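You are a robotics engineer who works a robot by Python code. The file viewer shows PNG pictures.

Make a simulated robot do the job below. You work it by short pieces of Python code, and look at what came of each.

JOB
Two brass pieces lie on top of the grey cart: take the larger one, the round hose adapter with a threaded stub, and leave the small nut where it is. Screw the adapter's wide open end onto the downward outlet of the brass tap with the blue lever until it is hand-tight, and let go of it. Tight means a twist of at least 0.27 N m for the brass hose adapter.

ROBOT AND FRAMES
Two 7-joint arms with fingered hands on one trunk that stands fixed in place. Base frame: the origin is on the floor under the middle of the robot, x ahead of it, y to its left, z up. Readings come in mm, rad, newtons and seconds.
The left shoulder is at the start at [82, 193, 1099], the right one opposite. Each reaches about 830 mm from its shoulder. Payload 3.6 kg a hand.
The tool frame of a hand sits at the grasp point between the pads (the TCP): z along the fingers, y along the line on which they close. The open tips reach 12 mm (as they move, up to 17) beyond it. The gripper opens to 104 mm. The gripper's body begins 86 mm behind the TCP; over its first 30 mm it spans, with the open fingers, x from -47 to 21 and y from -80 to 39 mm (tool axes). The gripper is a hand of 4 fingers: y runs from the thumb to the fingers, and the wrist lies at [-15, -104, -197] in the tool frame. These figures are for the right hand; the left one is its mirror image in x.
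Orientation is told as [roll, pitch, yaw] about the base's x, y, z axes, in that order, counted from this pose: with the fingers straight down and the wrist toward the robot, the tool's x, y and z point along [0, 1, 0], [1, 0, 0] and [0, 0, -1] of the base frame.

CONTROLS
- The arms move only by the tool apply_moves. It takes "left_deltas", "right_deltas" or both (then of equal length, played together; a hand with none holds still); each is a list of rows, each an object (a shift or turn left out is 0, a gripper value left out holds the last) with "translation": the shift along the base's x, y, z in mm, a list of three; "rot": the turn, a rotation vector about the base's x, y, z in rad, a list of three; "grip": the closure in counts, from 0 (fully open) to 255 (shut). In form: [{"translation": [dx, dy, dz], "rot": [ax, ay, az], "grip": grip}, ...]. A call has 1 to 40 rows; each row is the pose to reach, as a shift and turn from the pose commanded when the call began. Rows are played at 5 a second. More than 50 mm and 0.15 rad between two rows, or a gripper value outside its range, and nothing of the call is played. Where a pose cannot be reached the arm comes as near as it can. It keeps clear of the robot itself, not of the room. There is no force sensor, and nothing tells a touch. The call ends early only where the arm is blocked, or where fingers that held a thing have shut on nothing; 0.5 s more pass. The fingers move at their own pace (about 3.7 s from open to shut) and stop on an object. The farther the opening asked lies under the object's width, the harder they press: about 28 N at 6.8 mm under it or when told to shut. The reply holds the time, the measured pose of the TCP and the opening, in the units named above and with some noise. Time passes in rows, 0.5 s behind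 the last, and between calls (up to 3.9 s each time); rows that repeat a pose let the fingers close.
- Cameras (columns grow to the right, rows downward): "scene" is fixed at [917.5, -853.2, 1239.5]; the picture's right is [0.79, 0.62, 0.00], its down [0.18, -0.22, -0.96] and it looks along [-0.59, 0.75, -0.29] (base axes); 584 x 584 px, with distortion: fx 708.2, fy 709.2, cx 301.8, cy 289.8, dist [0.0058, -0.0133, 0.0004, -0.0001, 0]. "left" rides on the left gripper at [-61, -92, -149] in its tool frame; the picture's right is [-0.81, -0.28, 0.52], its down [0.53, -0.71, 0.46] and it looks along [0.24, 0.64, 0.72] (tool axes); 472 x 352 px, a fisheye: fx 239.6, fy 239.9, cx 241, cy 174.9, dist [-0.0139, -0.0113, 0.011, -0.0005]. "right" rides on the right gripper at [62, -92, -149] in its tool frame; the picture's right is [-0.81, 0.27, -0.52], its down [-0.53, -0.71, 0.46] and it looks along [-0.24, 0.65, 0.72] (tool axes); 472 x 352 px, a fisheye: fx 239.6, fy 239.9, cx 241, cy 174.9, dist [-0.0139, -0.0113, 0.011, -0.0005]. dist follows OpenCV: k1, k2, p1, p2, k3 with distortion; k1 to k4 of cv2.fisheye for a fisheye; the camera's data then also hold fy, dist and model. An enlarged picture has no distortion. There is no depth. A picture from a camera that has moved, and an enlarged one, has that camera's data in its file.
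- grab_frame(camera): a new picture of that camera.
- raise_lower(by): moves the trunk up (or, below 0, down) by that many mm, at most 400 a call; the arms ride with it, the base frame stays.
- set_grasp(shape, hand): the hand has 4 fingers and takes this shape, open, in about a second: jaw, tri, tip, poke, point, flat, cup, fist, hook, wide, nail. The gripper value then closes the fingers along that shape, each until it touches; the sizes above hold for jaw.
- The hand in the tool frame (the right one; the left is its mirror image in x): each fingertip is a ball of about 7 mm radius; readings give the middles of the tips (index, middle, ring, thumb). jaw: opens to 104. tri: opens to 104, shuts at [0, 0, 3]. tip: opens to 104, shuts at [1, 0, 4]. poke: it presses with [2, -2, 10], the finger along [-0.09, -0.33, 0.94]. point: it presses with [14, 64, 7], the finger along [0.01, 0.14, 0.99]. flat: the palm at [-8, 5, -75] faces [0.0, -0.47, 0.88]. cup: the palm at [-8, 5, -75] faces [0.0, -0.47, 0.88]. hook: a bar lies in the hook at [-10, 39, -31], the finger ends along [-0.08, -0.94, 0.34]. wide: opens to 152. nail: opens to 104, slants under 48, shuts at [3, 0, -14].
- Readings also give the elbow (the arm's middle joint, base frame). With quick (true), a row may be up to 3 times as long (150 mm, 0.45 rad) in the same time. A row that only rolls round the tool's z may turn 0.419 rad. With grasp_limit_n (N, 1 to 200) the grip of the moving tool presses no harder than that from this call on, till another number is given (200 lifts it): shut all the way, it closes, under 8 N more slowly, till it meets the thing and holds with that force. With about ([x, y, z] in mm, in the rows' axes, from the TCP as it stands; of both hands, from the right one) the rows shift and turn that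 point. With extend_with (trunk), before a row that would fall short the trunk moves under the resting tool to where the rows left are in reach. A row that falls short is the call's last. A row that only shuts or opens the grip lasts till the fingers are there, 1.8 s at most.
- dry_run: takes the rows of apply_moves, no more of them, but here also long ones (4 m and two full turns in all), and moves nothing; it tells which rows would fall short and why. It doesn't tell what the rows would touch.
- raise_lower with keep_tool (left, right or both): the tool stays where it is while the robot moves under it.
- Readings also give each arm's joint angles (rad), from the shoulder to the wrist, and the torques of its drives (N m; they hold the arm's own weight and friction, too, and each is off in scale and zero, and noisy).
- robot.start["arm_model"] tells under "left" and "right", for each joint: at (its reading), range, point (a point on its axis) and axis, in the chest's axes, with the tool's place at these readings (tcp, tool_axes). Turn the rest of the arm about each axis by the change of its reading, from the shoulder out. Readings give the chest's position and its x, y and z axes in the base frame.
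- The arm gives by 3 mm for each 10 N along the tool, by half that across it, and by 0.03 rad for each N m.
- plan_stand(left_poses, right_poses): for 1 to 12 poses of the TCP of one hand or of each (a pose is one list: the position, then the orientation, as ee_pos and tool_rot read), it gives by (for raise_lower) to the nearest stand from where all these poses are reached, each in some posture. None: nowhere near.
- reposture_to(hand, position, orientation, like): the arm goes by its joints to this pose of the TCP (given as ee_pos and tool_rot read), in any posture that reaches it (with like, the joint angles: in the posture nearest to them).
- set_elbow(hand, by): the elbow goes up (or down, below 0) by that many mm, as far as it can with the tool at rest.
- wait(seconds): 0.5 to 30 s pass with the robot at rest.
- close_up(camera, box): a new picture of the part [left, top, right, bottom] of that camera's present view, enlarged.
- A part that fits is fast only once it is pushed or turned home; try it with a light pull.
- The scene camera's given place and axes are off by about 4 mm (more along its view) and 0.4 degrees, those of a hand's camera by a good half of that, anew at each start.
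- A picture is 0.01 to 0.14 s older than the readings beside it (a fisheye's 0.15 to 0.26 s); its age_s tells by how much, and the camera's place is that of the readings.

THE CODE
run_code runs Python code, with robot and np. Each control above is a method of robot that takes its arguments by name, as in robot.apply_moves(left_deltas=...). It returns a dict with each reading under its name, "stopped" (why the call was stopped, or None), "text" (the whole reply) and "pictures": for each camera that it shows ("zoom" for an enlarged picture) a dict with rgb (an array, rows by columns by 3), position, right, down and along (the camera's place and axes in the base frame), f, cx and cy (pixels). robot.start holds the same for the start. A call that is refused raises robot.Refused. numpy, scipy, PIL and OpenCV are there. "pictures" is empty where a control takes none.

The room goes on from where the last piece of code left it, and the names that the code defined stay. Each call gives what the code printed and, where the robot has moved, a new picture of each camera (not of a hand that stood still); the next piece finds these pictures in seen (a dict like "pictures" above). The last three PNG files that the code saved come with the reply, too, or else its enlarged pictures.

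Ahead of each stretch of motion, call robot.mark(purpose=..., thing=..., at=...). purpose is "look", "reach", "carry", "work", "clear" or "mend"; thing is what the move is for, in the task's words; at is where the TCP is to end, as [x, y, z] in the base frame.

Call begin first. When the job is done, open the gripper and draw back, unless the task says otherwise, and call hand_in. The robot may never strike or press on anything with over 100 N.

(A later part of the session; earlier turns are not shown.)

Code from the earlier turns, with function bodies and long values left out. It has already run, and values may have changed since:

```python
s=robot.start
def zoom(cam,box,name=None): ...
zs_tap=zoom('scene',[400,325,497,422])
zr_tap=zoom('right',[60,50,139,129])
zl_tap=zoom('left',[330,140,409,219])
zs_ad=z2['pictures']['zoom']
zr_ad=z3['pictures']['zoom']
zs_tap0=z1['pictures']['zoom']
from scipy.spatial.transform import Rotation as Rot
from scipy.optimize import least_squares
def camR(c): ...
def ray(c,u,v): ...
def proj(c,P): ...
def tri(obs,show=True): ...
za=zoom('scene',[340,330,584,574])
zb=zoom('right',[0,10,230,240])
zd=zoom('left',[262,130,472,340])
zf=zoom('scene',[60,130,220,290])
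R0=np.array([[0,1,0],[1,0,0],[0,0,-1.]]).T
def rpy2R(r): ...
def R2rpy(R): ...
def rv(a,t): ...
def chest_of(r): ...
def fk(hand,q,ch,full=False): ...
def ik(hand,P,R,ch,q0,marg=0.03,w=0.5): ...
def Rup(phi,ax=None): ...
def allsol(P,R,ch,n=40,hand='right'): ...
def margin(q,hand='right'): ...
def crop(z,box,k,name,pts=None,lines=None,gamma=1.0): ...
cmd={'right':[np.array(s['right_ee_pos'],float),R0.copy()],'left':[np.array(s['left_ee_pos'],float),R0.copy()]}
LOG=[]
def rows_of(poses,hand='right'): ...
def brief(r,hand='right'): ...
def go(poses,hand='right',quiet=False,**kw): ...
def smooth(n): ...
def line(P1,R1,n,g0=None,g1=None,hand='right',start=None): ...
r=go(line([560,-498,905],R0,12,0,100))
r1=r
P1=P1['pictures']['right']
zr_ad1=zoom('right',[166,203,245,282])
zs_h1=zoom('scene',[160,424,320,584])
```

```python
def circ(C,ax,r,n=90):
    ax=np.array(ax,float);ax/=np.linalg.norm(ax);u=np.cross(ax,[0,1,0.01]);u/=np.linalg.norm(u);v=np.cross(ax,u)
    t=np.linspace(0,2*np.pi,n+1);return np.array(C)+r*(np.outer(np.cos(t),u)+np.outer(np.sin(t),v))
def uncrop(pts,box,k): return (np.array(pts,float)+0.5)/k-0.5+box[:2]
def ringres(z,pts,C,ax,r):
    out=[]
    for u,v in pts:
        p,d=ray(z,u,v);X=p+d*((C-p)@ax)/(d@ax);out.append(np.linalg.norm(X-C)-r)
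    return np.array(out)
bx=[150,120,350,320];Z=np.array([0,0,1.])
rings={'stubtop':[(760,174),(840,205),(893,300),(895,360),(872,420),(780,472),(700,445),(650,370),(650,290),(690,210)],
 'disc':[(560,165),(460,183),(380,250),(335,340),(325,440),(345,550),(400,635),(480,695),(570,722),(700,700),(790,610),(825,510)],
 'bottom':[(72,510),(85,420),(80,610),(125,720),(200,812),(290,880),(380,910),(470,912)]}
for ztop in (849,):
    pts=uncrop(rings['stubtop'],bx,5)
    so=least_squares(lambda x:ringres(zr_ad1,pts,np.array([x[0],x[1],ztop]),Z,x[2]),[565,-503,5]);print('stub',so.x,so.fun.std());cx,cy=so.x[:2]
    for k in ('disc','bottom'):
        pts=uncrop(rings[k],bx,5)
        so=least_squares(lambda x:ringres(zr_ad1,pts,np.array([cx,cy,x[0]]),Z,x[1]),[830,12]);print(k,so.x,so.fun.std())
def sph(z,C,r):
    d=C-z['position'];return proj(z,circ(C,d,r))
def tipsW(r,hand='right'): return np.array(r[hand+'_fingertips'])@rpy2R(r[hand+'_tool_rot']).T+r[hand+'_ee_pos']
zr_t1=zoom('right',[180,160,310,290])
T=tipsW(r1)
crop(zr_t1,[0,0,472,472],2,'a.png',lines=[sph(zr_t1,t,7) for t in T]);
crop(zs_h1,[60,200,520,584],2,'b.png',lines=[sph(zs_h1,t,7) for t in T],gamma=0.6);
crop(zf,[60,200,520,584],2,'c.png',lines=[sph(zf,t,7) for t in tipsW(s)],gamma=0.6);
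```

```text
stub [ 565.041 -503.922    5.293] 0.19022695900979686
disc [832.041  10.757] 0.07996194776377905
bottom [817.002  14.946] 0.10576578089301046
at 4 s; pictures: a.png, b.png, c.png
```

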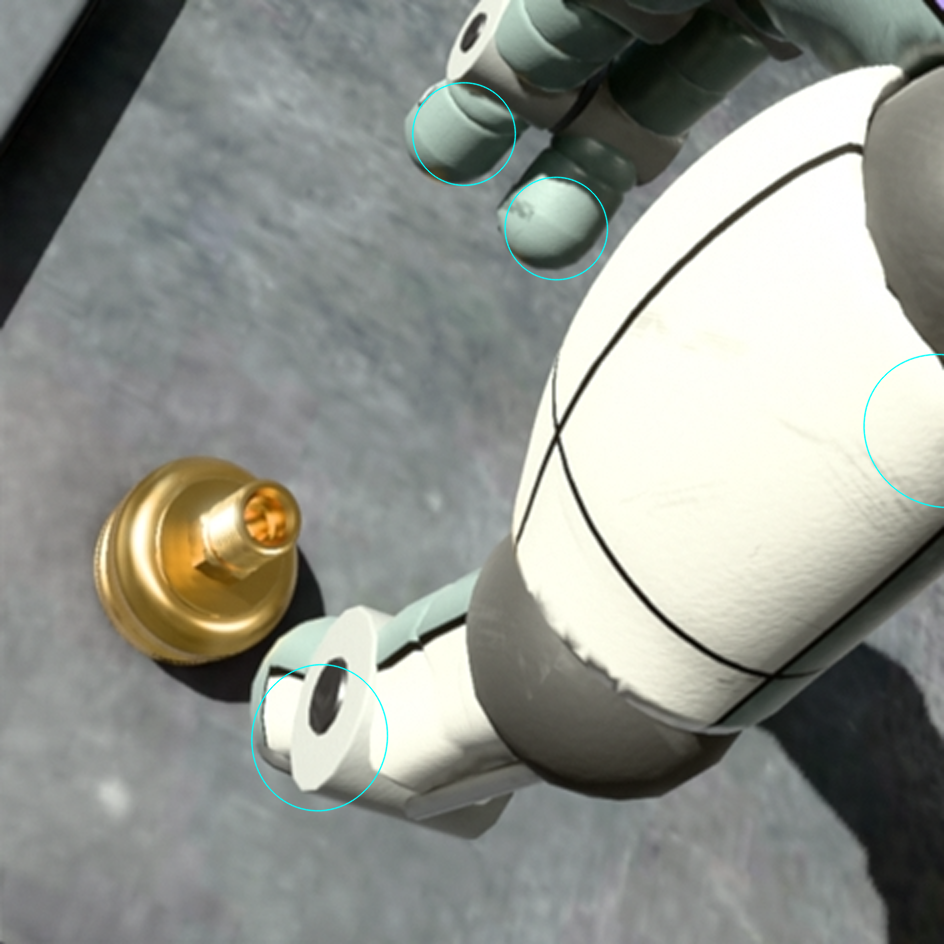

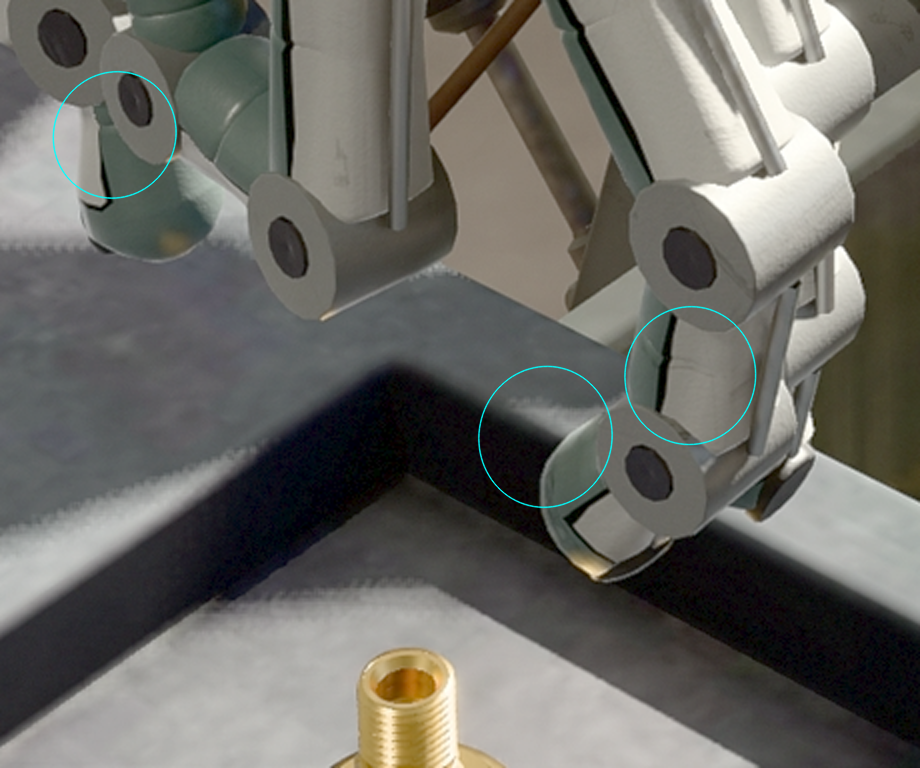

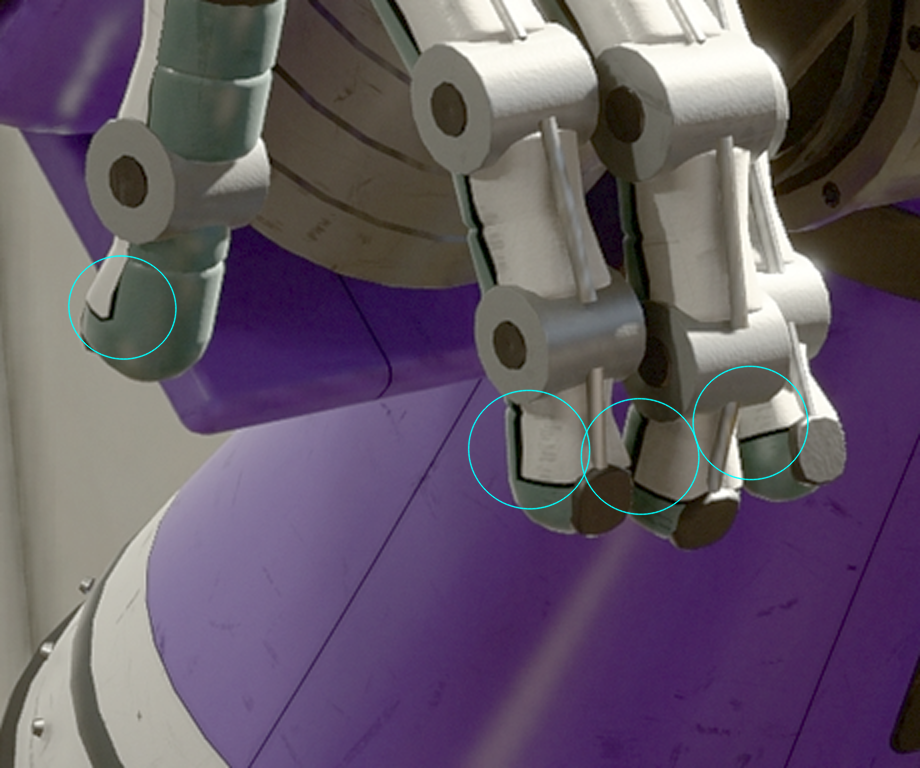

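```python
stub_s=uncrop([[406,677]],[60,200,520,584],2)[0]
for off in [(0,0),(18,31),(22,33),(28,36)]:
    print(off,end=' ');tri([(zr_ad1,303.5,184.3),(zs_h1,stub_s[0]-off[0],stub_s[1]-off[1])])
zs_f=zoom('scene',[220,487,317,584])
zs_t=zoom('scene',[160,440,257,537])
T=tipsW(r1)+[0,1.8,0.3]
crop(zs_f,[0,150,434,584],2,'a.png',lines=[sph(zs_f,t,7) for t in T],gamma=0.6);
crop(zs_t,[50,200,400,550],2,'b.png',lines=[sph(zs_t,t,7) for t in T],gamma=0.6);
zs_L=zoom('scene',[410,20,540,150])
crop(zs_L,[0,250,584,550],2,'c.png',lines=[sph(zs_L,t,7) for t in tipsW(r1,'left')],gamma=0.6);
```

```text
(0, 0) [ 565.47  -502.156  850.471] res [1.67, 1.67] dist [236, 631]
(18, 31) [ 561.469 -501.292  856.612] res [0.07, 0.07] dist [228, 630]
(22, 33) [ 560.959 -501.443  857.078] res [0.34, 0.34] dist [228, 630]
(28, 36) [ 560.195 -501.669  857.778] res [0.97, 0.97] dist [227, 630]
at 4 s; pictures: a.png, b.png, c.png
```

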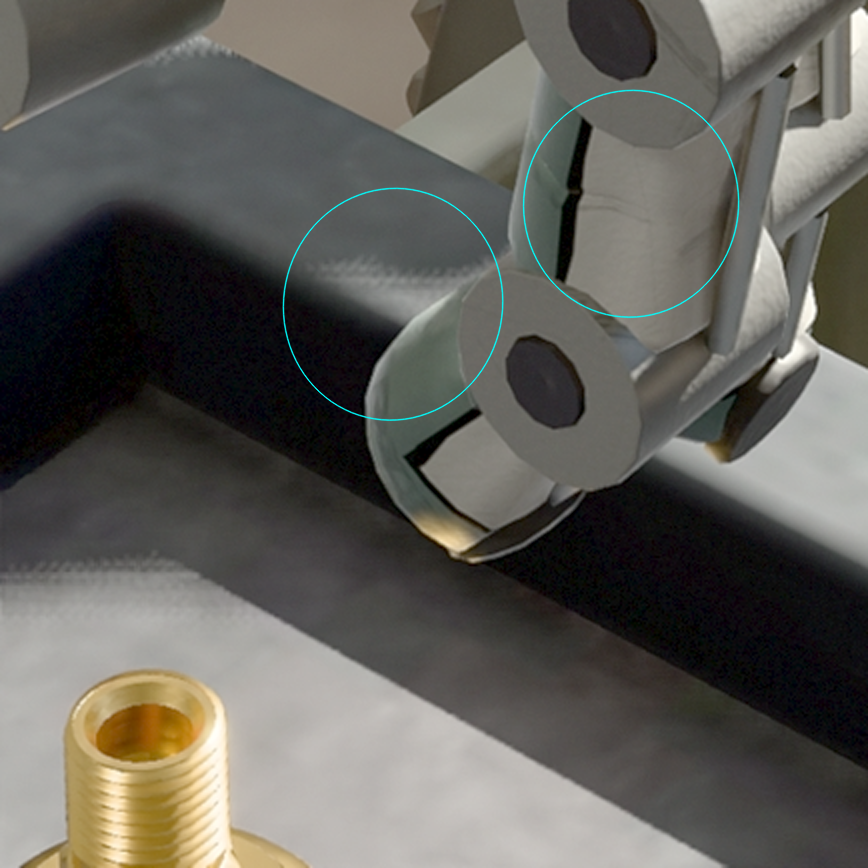

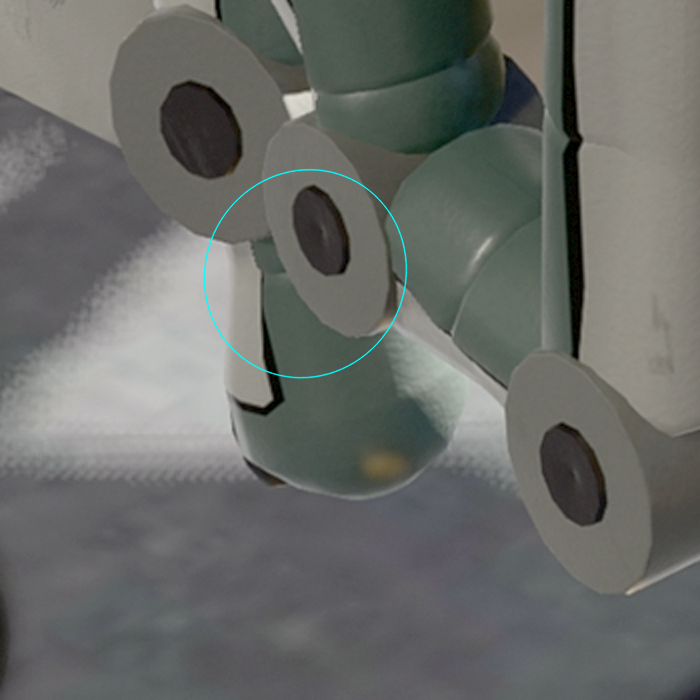

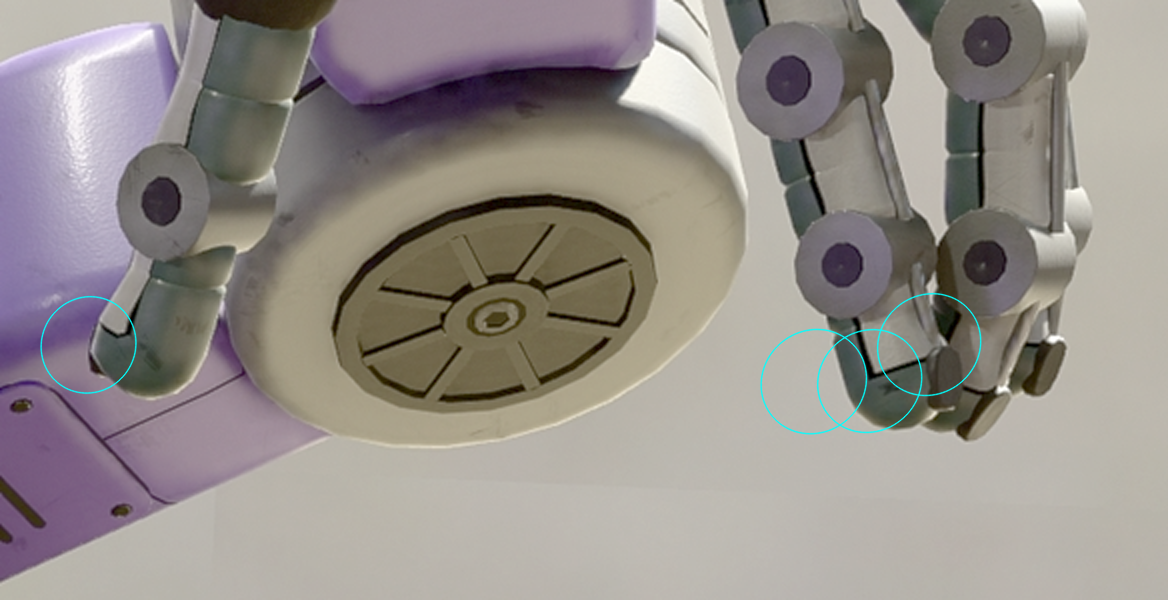

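```python
def corr(c,x):
    # x: translation (mm) and rotation (rad) in the camera's own axes
    R=camR(c);u,_,vt=np.linalg.svd(R);R=u@vt
    R2=R@Rot.from_rotvec(x[3:]).as_matrix();d=dict(c);d['position']=c['position']+R@x[:3]
    d['right'],d['down'],d['along']=R2.T;return d
U=lambda p,b,k:tuple(uncrop([p],b,k)[0])
T1=tipsW(r1)+[0,1.8,0.3];T0=tipsW(s);TL=tipsW(r1,'left')
known=[('s',zs_f,U((482,440),[0,150],2),T1[1],1.0),
 ('s',zs_t,U((345,385),[50,200],2),T1[3],1.3),
 ('s',zf,U((147,322),[60,200],2),T0[3],1.3),
 ('s',zf,U((567,473),[60,200],2),T0[2],1.0),
 ('s',zf,U((680,483),[60,200],2),T0[1],1.0),
 ('s',zf,U((785,445),[60,200],2),T0[0],1.0),
 ('s',zs_L,U((143,346),[0,250],2),TL[3],1.3),
 ('s',zs_L,U((893,377),[0,250],2),TL[0],1.0),
 ('r',zr_t1,U((458,131),[0,0],2),T1[0],0.7),
 ('r',zr_t1,U((553,217),[0,0],2),T1[1],0.7)]
feat={'bolt':[('s',zs_tap0,310,101),('r',zr_tap,302,120),('l',zl_tap,200,128)],
 'stub':[('s',zs_ad,280.3,511),('r',zr_ad,286.6,184.7),('r',zr_ad1,304,183.5)],
 'spot':[('r',zr_ad,225.5,295),('r',zr_ad1,179,407)],
 'ylev':[('s',za,402,283),('r',zr_tap,352,303),('l',zl_tap,158,212)],
 'pipe':[('s',za,373,402),('r',zr_tap,275,382),('l',zl_tap,143,347)],
 'collar':[('s',zs_tap,167,322),('r',zr_tap,220,312),('l',zl_tap,308,333)],
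 'drain':[('r',zb,235,415),('l',zd,208,140)],
 'tray':[('s',zs_ad,272,252),('r',zr_ad,70,257)]}
zr_v1=zoom('right',[10,30,89,109]);zr_c1=zoom('right',[100,225,179,304]);zr_d1=zoom('right',[0,176,79,255])
```

```text
at 4 s; pictures: 028_zoom.png, 029_zoom.png, 030_zoom.png
```

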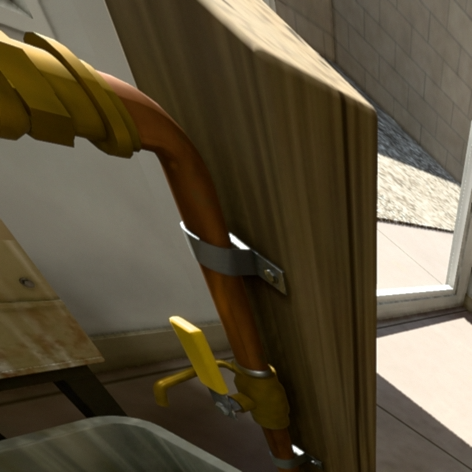

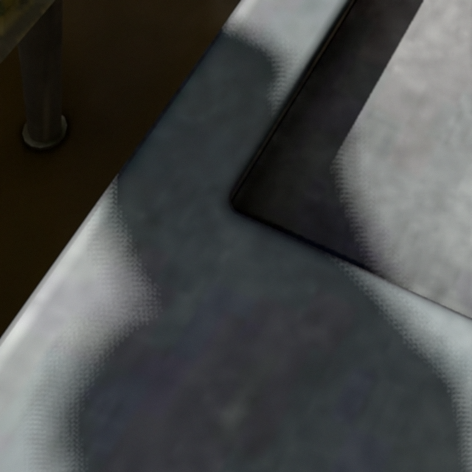

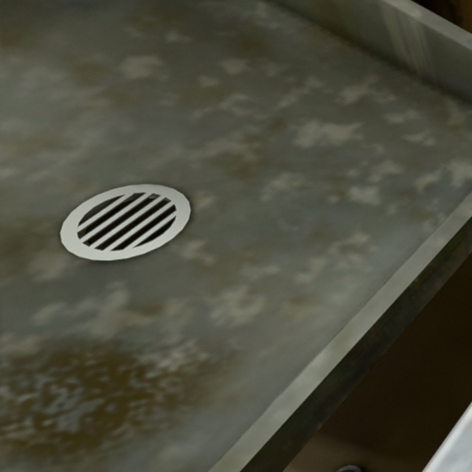

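```python
feat['drain'].append(('r',zr_d1,126,222));feat['tray'].append(('r',zr_c1,230,207))
feat['ylev'].append(('r',zr_v1,184,324));feat['pipe'].append(('r',zr_v1,162,404))
feat['screw']=[('r',zr_v1,269,275),('r',zr_tap,448,237)]
def BA(known,feat,pose_sig=(0.4,0.0015),show=True):
    cams=['s','r','l'];names=list(feat)
    views=sorted({(o[0],)+tuple(o[1]['position']) for f in feat.values() for o in f if o[0]!='s'})
    X0=np.array([tri([o[1:4] for o in feat[n]],False) for n in names])
    def un(x): return dict(zip(cams,x[:18].reshape(3,6))),dict(zip(views,x[18:18+6*len(views)].reshape(-1,6))),x[18+6*len(views):].reshape(-1,3)
    def rr(c,uv,X):
        p,d=ray(c,*uv);return np.cross(X-p,d)
    sig={'s':np.array([4,4,8,.006,.006,.006]),'r':np.array([1.8,1.8,3,.003,.003,.003]),'l':np.array([1.8,1.8,3,.003,.003,.003])}
    def f(x):
        C,V,X=un(x);res=[C[k]/sig[k] for k in cams]+[V[v]/np.repeat(pose_sig,3) for v in views]
        for k,z,uv,P,sg in known: res.append(rr(corr(z,C[k]),uv,P)/sg)
        for n,P in zip(names,X):
            for o in feat[n]:
                k,z=o[:2];dx=C[k]+(V[(k,)+tuple(z['position'])] if k!='s' else 0)
                res.append(rr(corr(z,dx),o[2:4],P)/FS.get(n,1.0))
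        return np.concatenate(res)
    so=least_squares(f,np.r_[np.zeros(18+6*len(views)),X0.ravel()],x_scale='jac')
    C,V,X=un(so.x);sd=np.sqrt(np.diag(np.linalg.inv(so.jac.T@so.jac)));Cs,Vs,Xs=un(sd)
    if show:
        print('cost',so.cost,len(so.fun))
        for k in cams: print(k,C[k][:3],C[k][3:]*1000,'+-',Cs[k][:3],Cs[k][3:]*1000)
        for n,P,q in zip(names,X,Xs): print(n,P,q)
    return C,V,dict(zip(names,X))
FS={'stub':0.3,'spot':0.4,'bolt':0.7,'drain':2,'tray':1.2}
C,V,XF=BA(known,feat)
zc1=corr(zr_ad1,C['r'])
ztop=XF['stub'][2]
pts=uncrop(rings['stubtop'],bx,5)
so=least_squares(lambda x:ringres(zc1,pts,np.array([x[0],x[1],ztop]),Z,x[2]),[565,-503,5]);print('stub',so.x,so.fun.std());cx,cy=so.x[:2]
for k in ('disc','bottom'):
    pts=uncrop(rings[k],bx,5)
    so=least_squares(lambda x:ringres(zc1,pts,np.array([cx,cy,x[0]]),Z,x[1]),[830,12]);print(k,so.x,so.fun.std())
```

```text
cost 10.728614680037314 147
s [-4.25  -4.214 11.68 ] [-1.016 -3.044  0.258] +- [1.844 2.049 1.632] [2.883 2.569 1.98 ]
r [-0.489  0.112 -4.38 ] [ 1.815 -1.634  0.508] +- [0.644 0.659 1.309] [2.212 2.081 2.349]
l [ 1.658  0.411 -1.469] [0.036 2.213 0.16 ] +- [1.475 1.338 2.315] [2.554 2.482 2.798]
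bolt [ 597.762 -150.519  988.354] [0.92  1.226 0.85 ]
stub [ 559.796 -500.523  856.463] [0.688 0.591 0.776]
spot [ 525.465 -504.192  824.713] [1.29  1.001 2.63 ]
ylev [ 647.118 -149.472  844.168] [1.108 1.389 1.192]
pipe [ 624.809 -114.445  754.273] [1.198 1.503 1.498]
collar [ 543.975 -149.934  901.372] [1.068 1.322 1.193]
drain [ 479.29  -150.941  506.645] [1.846 2.138 5.425]
tray [ 500.931 -443.044  839.578] [1.059 0.96  1.484]
screw [ 701.266 -173.389  889.007] [2.833 2.216 2.357]
stub [ 560.048 -500.462    5.173] 0.18805237026070196
disc [839.86   10.513] 0.08342468970230596
bottom [825.003  14.553] 0.12520898964893556
at 4 s; pictures: none, as the robot has not moved
```

```python
robot.mark(purpose='reach',thing='brass hose adapter',at=[559,-500,836])
r=go(line([559,-499.6,836],R0,7,100,150));r2=r
zr2=zoom('right',[190,180,280,270]);print(zr2['position'])
zs2=zoom('scene',[180,474,290,584])
T=tipsW(r2);print(T)
```

```text
t 5.5 stop None pos [559.2, -499.8, 837.0] rot [0.001, -0.001, -0.003] open 42.2
  q [-0.312, 1.946, 0.37, 1.401, 1.97, -0.447, -0.056] tau [8.63, 10.46, 6.63, -3.2, -0.06, 0.84, 0.09] elb [195.8, -478.8, 1158.0] chest [63.9, 0.4, 1110.1]
  tips [[8.9, 29.4, 3.6], [-9.5, 29.0, 4.9], [-25.4, -7.4, -54.8], [-0.3, -29.6, 3.5]]
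  err(tool) [-0.2  0.2 -1. ] [-0.001  0.001  0.003]
[ 466.3 -436.6  987.4]
[[ 588.63  -490.985  833.438]
 [ 588.176 -509.382  832.12 ]
 [ 551.669 -525.232  891.767]
 [ 529.603 -500.008  833.47 ]]
at 6 s; pictures: scene, right, 032_zoom.png, 033_zoom.png
```

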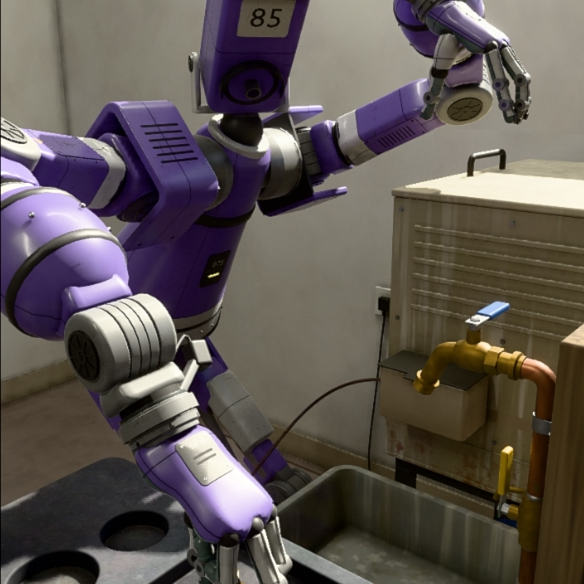

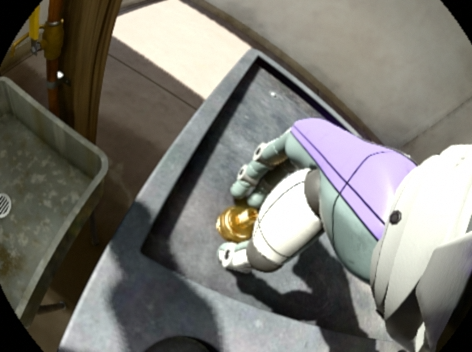

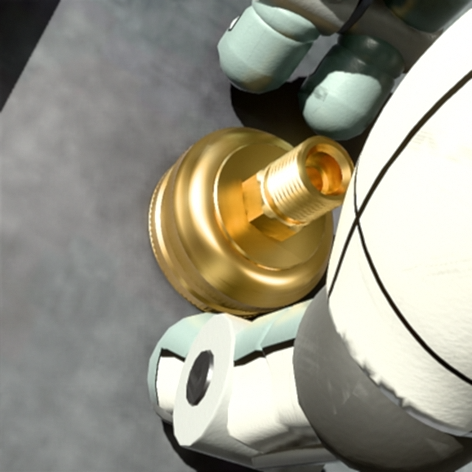

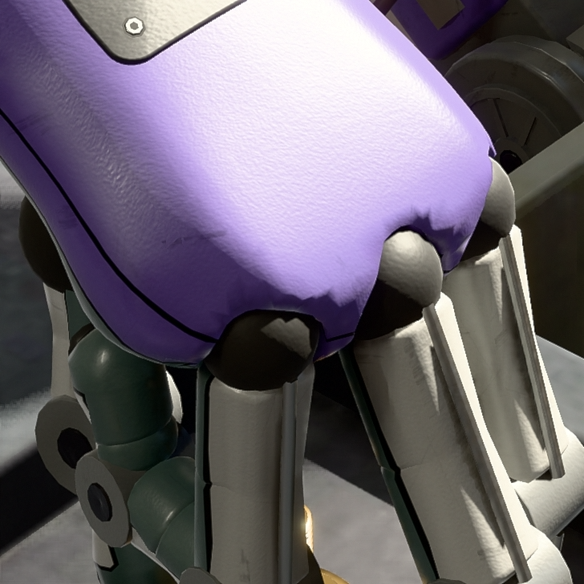

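```python
feat['stub'].append(('r',zr2,328,167))
T2=tipsW(r2)
known+= [('r',zr2,(258,52),T2[0],0.8),('r',zr2,(340,100),T2[1],0.8)]
C,V,XF=BA(known,feat)
def cam(z,k): return corr(z,C[k]+(V.get((k,)+tuple(z['position']),0) if k!='s' else 0))
zc2=cam(zr2,'r');St=XF['stub']
p,d=ray(cam(zr_ad,'r'),319.5,266);sh=p+d*(St[2]-31.8-p[2])/d[2];sun=sh-St;print('sun',sun/-sun[2])
L=[proj(zc2,circ(St-[0,0,h],Z,rr)) for h,rr in ((0,5.17),(16.6,10.5),(31.5,14.55))]+[sph(zc2,t,7) for t in T2]
for t in T2[:2]:
    c=circ(t,sun,7);L.append(proj(zc2,c+np.outer((St[2]-31.8-c[:,2])/sun[2],sun)))
crop(zr2,[0,0,472,472],2,'a.png',lines=L,gamma=0.8);
```

```text
cost 16.178173417394074 162
s [-4.088 -3.969 11.38 ] [-0.726 -3.333  0.499] +- [1.842 2.038 1.628] [2.87  2.564 1.895]
r [-0.258 -0.651 -4.656] [-0.02  -2.61   0.464] +- [0.564 0.566 1.289] [2.081 2.023 2.331]
l [ 1.393  0.526 -1.652] [-0.626  2.121  0.464] +- [1.469 1.329 2.313] [2.531 2.472 2.792]
bolt [ 597.595 -150.136  988.159] [0.904 1.172 0.834]
stub [ 559.341 -500.251  855.813] [0.601 0.497 0.696]
spot [ 525.011 -503.986  824.022] [1.232 0.949 2.606]
ylev [ 646.845 -148.949  843.799] [1.087 1.317 1.171]
pipe [ 624.399 -113.792  753.802] [1.168 1.418 1.478]
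collar [ 543.688 -149.462  901.133] [1.044 1.263 1.182]
drain [ 478.11 -150.21  506.75] [1.763 2.066 5.422]
tray [ 500.464 -442.681  839.051] [1.001 0.905 1.456]
screw [ 700.914 -173.092  888.712] [2.816 2.191 2.354]
sun [-0.094 -1.101 -1.   ]
at 6 s; pictures: a.png
```

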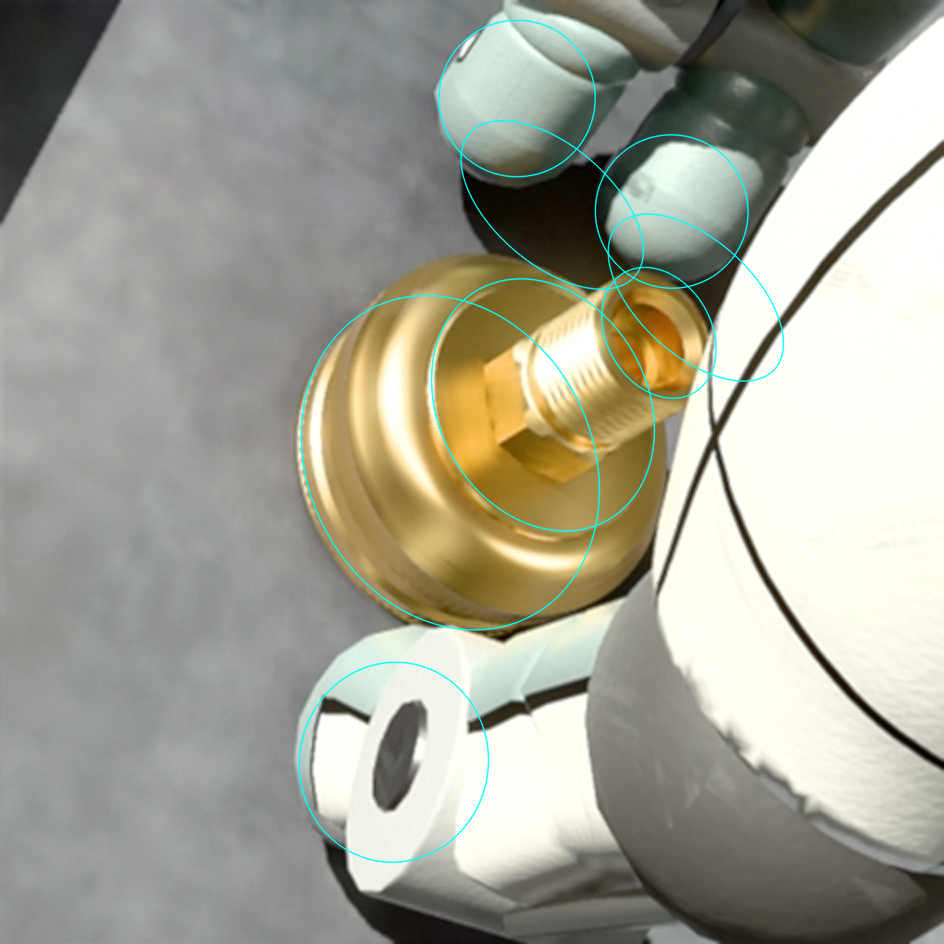

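```python
Pg=np.array([557.6,-499.8,835.0])
r=go([(Pg,R0,163),(Pg,R0,255)]);r3=r
zr3=zoom('right',[190,180,280,270]);print(zr3['position'])
```

```text
t 7.2 stop None pos [556.1, -498.6, 835.6] rot [0.001, -0.001, -0.003] open 20.2
  q [-0.309, 1.941, 0.367, 1.407, 1.965, -0.443, -0.054] tau [8.37, 11.32, 6.75, -3.75, 0.04, 0.66, 0.05] elb [192.2, -481.5, 1159.1] chest [63.9, 0.4, 1110.1]
  tips [[8.7, 15.3, 4.6], [-9.2, 17.7, 3.3], [-24.9, -7.0, -59.3], [1.5, -19.0, 2.1]]
  err(tool) [ 1.2 -1.5 -0.6] [-0.001  0.001  0.003]
[ 464.6 -436.7  984.9]
at 7 s; pictures: scene, right, 036_zoom.png
```

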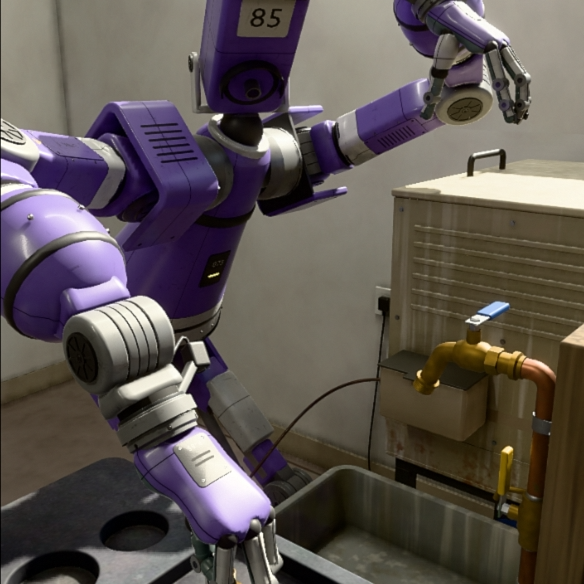

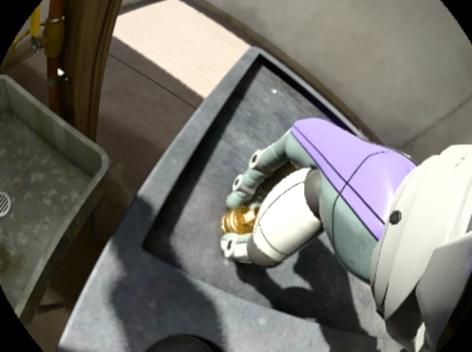

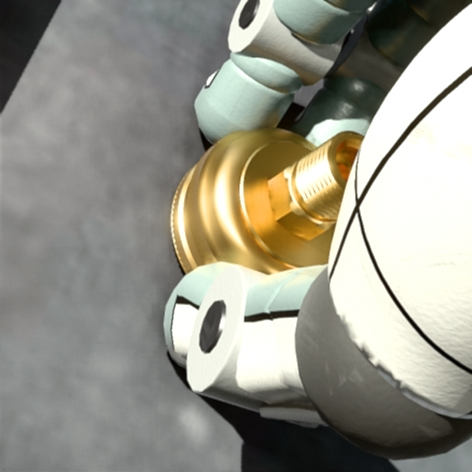

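```python
zc3=cam(zr3,'r');T3=tipsW(r3)
St3=St+[-3.2,-2.2,0]
L=[proj(zc3,circ(St3-[0,0,h],Z,rr)) for h,rr in ((0,5.17),(16.6,10.5),(31.5,14.55))]+[sph(zc3,t,7) for t in T3]
crop(zr3,[140,70,400,400],3,'a.png',lines=L,gamma=0.8);
crop(zr3,[160,110,380,290],5,'b.png');
crop(zr2,[140,110,370,330],5,'c.png');
print(r3['text'])
```

```text
time: 7.2
left_ee_pos: [494.3, 14.8, 1196.4]
left_tool_rot: [0.0, -0.001, 0.002]
left_opening: 103.7
left_shape: jaw
left_fingertips: [[-6.2, 57.8, 3.6], [11.1, 58.7, 4.2], [27.7, 60.2, -0.2], [0.1, -58.9, 2.1]]
left_joint angles: [2.524, 0.307, -1.047, 1.611, 1.312, -2.009, 1.182]
left_joint torques: [13.9, 0.84, 4.97, -1.62, -0.64, 0.23, 0.08]
left_elbow: [358.0, 262.2, 1228.4]
right_ee_pos: [556.1, -498.6, 835.6]
right_tool_rot: [0.001, -0.001, -0.003]
right_opening: 20.2
right_shape: tri
right_fingertips: [[8.7, 15.3, 4.6], [-9.2, 17.7, 3.3], [-24.9, -7.0, -59.3], [1.5, -19.0, 2.1]]
right_joint angles: [-0.309, 1.941, 0.367, 1.407, 1.965, -0.443, -0.054]
right_joint torques: [8.37, 11.32, 6.75, -3.75, 0.04, 0.66, 0.05]
right_elbow: [192.2, -481.5, 1159.1]
right joints allow a turn about the tool's z of: [0.0, -1.047]
trunk travel left (down, up): [-330.0, 206.0]
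chest position: [63.9, 0.4, 1110.1]
chest axes: [[0.8419, 0.0, -0.5397], [0.0, 1.0, 0.0], [0.5397, 0.0, 0.8419]]
at 7 s; pictures: a.png, b.png, c.png
```

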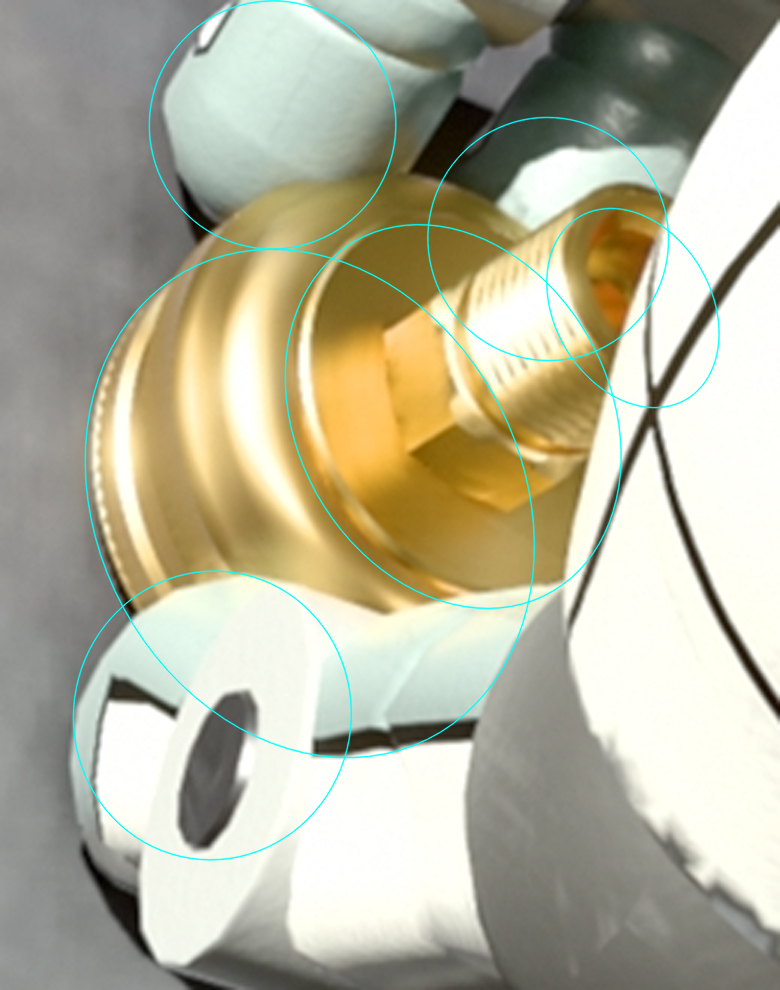

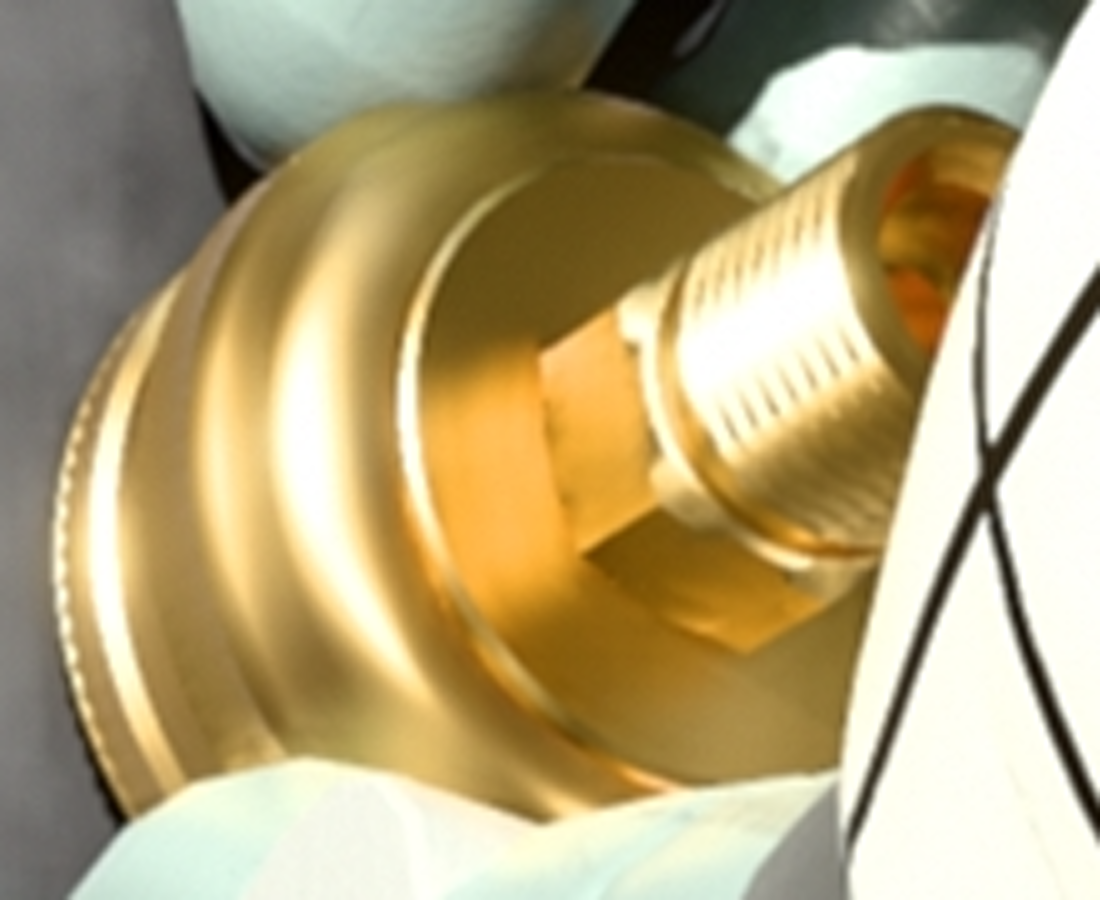

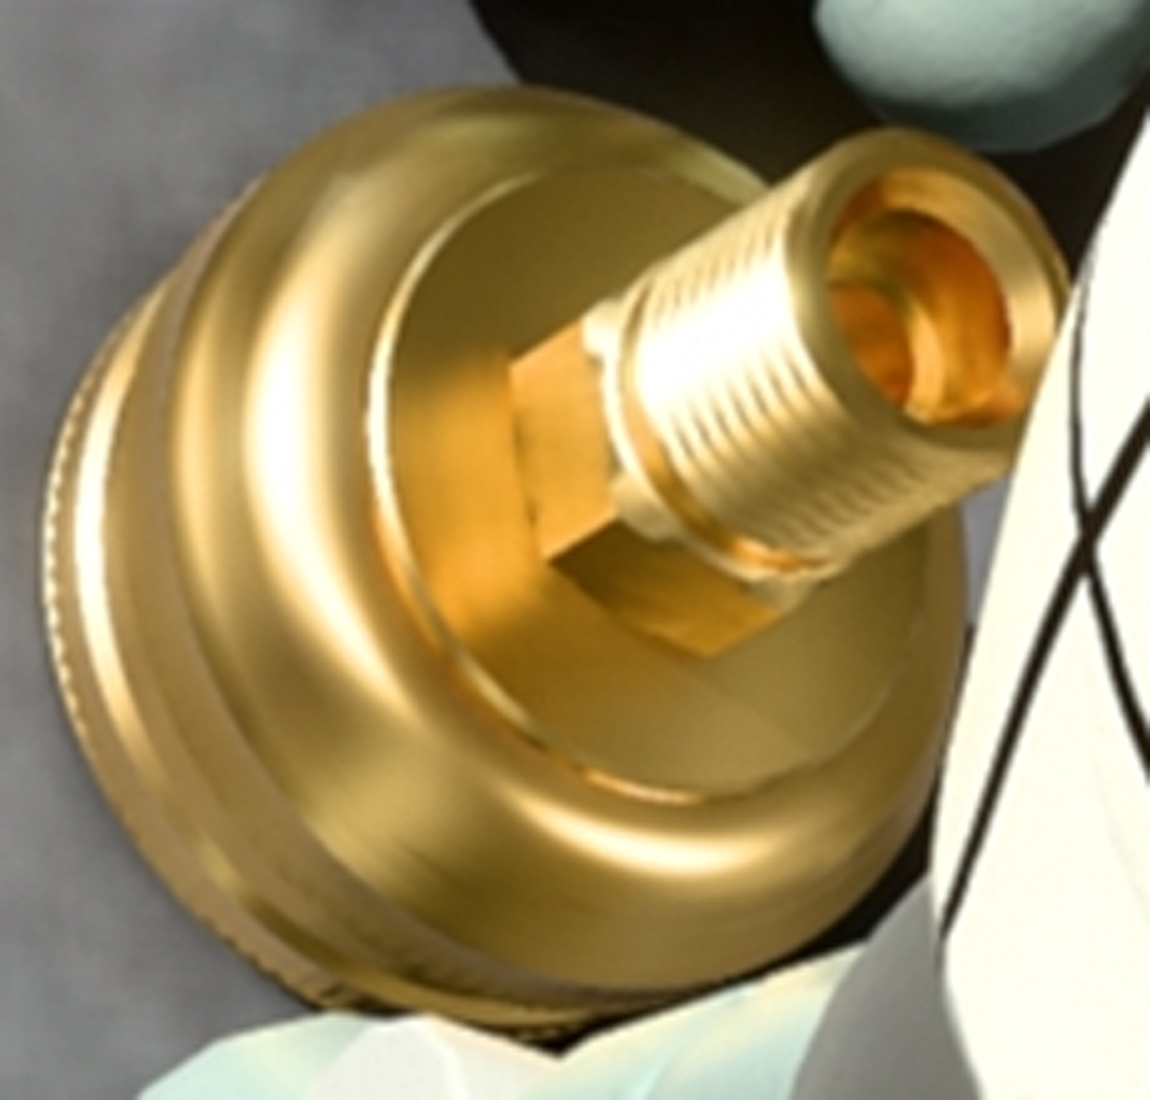

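```python
crop(zs_tap,[60,170,310,440],4,'a.png',gamma=0.6);
crop(zr_tap,[165,235,290,365],8,'b.png',gamma=0.6);
crop(zl_tap,[245,265,370,395],8,'c.png',gamma=0.6);
```

```text
at 7 s; pictures: a.png, b.png, c.png
```

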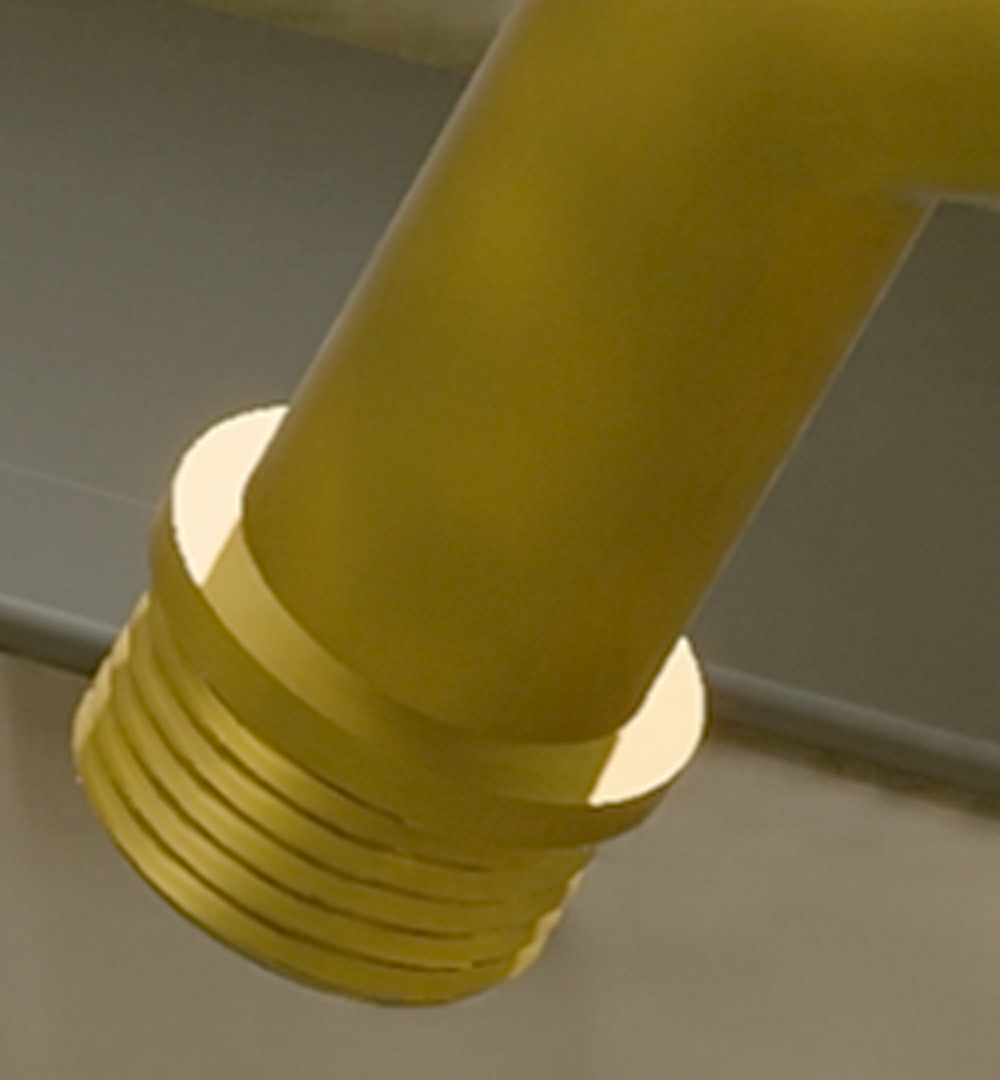

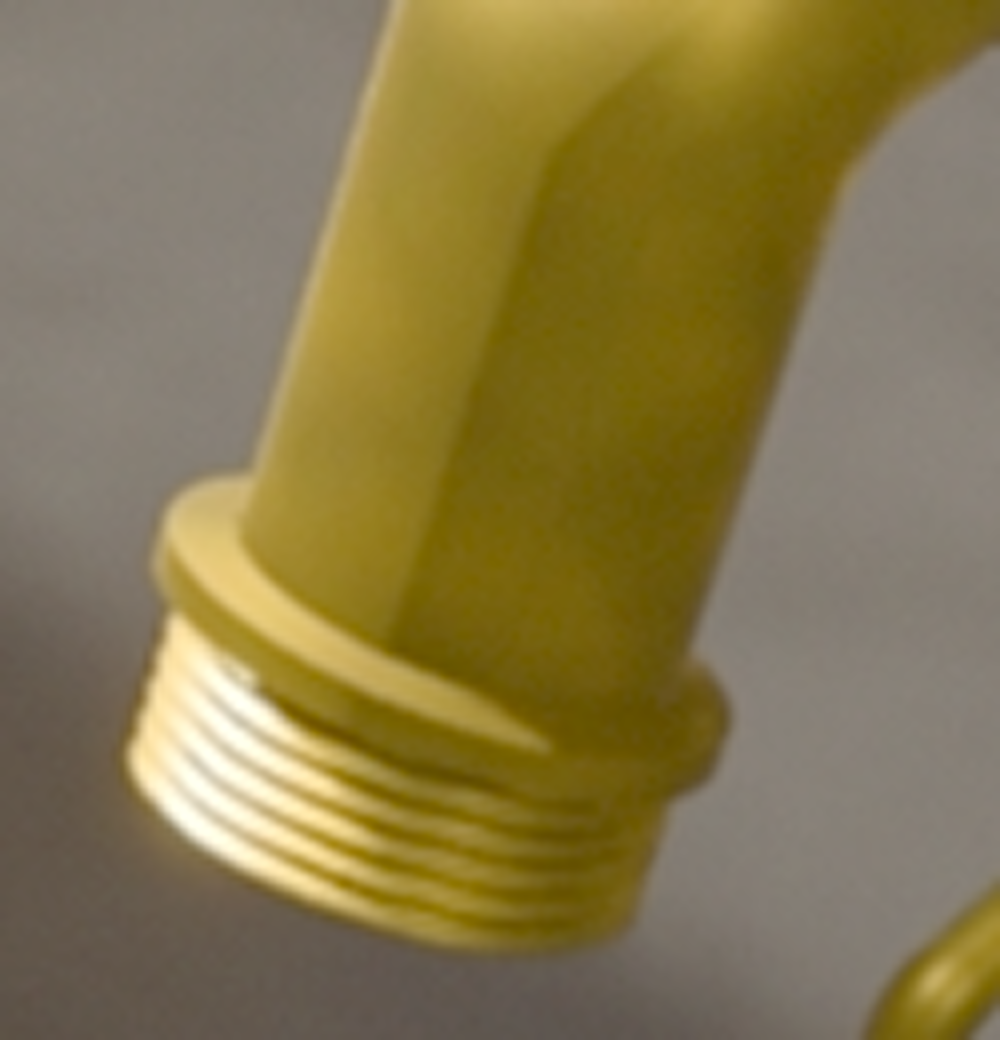

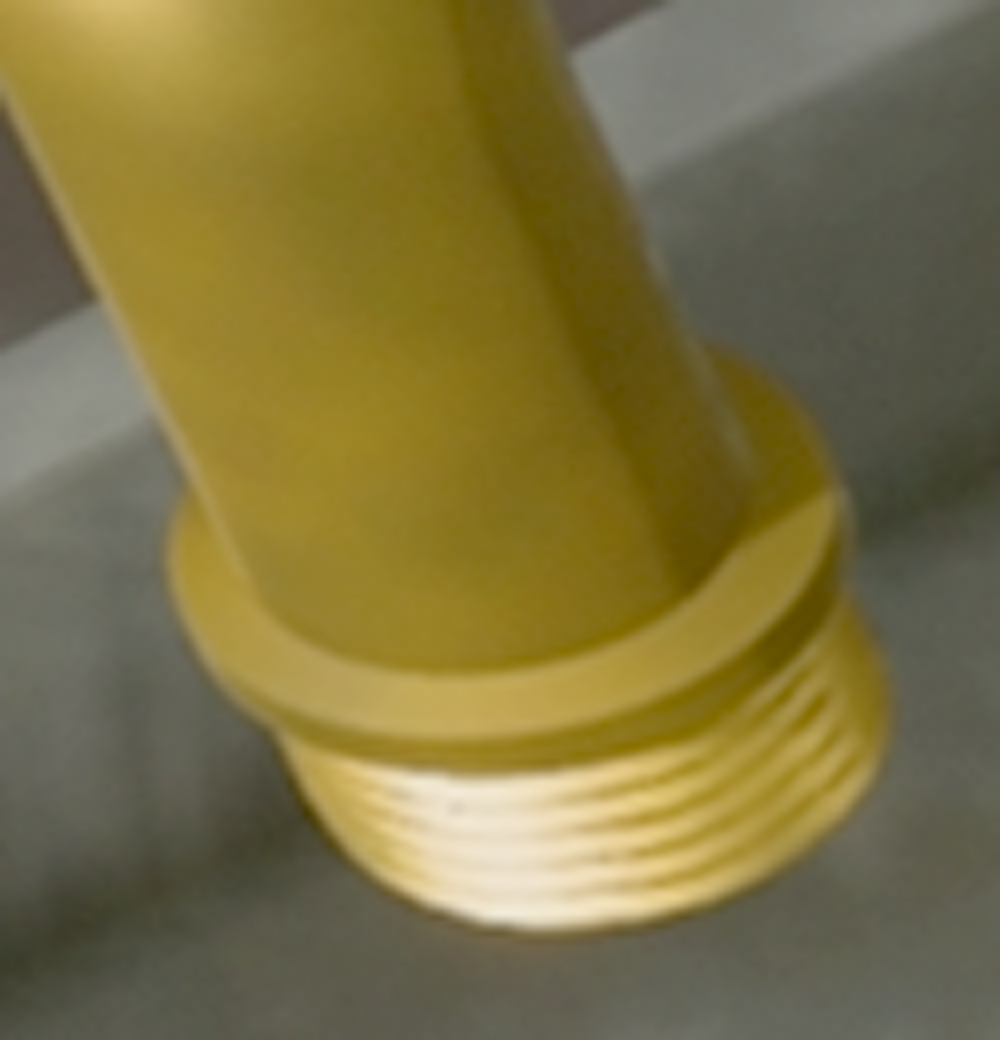

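```python
tapobs=[('s',zs_tap,[60,170],4,{'col':[(280,405),(215,425),(178,470),(174,520),(200,585),(260,655),(330,715),(592,803),(660,785),(700,740),(705,690),(685,638)],
  'inn':[(244,510),(265,580),(330,657),(410,708),(520,742),(610,732)],
  'end':[(82,785),(130,860),(200,925),(290,980),(400,1005),(470,998)],
  'cyl':[(290,400),(350,293),(410,185),(470,80),(685,630),(760,502),(840,368),(920,228)],
  'thr':[(77,715),(135,615),(555,925),(590,860)]}),
 ('r',zr_tap,[165,235],8,{'col':[(245,472),(185,490),(165,530),(190,575),(280,645),(400,705),(540,752),(727,710),(700,660)],
  'inn':[(243,535),(290,590),(390,648),(480,685)],
  'end':[(135,785),(200,850),(300,902),(420,942),(530,953),(600,945)],
  'cyl':[(255,465),(300,320),(350,150),(700,620),(750,460),(800,305)],
  'thr':[(128,750),(160,635),(635,905),(665,810)]}),
 ('l',zl_tap,[245,265],8,{'col':[(188,490),(166,560),(195,640),(290,708),(420,737),(560,728),(700,675),(800,585),(835,495),(805,405),(740,355)],
  'inn':[(270,612),(350,660),(460,675),(580,655),(690,595)],
  'end':[(340,850),(420,905),(540,935),(660,920),(780,870),(860,795)],
  'cyl':[(15,125),(100,300),(185,480),(575,70),(635,205),(700,345)],
  'thr':[(285,760),(882,665)]})]
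def ringpx(z,pts,Cc,ax,r):
    # distance in mm (at the ring) from the picture's points to the projected ring
    c=proj(z,circ(Cc,ax,r,240));out=[];cen=c.mean(0)
    sc=((Cc-z['position'])@z['along'])/z['f']
    a=c[:-1];b=c[1:];ab=b-a
    for p in pts:
        t=np.clip(((p-a)*ab).sum(1)/(ab*ab).sum(1),0,1);q=a+ab*t[:,None];d=np.linalg.norm(q-p,axis=1);i=d.argmin()
        out.append(d[i]*np.sign((p-q[i])@(q[i]-cen))*sc)
    return np.array(out)
def cylres(z,pts,Cc,ax,r):
    out=[]
    for u,v in pts:
        p,d=ray(z,u,v);n=np.cross(d,ax);n/=np.linalg.norm(n);out.append(abs((Cc-p)@n)-r)
    return np.array(out)
def axis(a,b): v=np.array([np.sin(a),b,np.cos(a)]);return v/np.linalg.norm(v)
def ftap(x,obs):
    Cc=x[:3];ax=axis(x[3],x[4]);res=[x[10:]/2.0]
    for i,(k,z,b,kk,o) in enumerate(obs):
        zc=corr(cam(z,k),np.r_[x[10+2*i:12+2*i],0,0,0,0]);u=lambda n:uncrop(o[n],b,kk)
        if 'col' in o: res.append(ringpx(zc,u('col'),Cc,ax,x[5]))
        if 'inn' in o: res.append(ringpx(zc,u('inn'),Cc,ax,x[6]))
        if 'cyl' in o: res.append(cylres(zc,u('cyl'),Cc,ax,x[6]))
        if 'end' in o: res.append(ringpx(zc,u('end'),Cc-ax*x[7],ax,x[8]))
        if 'thr' in o: res.append(cylres(zc,u('thr'),Cc,ax,x[9]))
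    return np.concatenate(res)
so=least_squares(ftap,np.r_[XF['collar'],0.5,0,15,12,13,13,13.3,np.zeros(6)],args=(tapobs,),x_scale='jac')
xt=so.x;print(xt,np.degrees(xt[3:5]),so.fun.std(),np.abs(so.fun).max())
AX=axis(xt[3],xt[4]);COL=xt[:3];E=COL-AX*xt[7];print(E,AX)
```

```text
[ 544.489 -149.651  902.1      0.441   -0.003   14.063   10.7     16.07    12.474   12.515    0.31    -0.304   -0.014    0.183    0.221    0.11 ] [25.254 -0.157] 0.2977387271104143 1.1028913102517157
[ 537.633 -149.607  887.566] [ 0.427 -0.003  0.904]
at 7 s; pictures: none, as the robot has not moved
```

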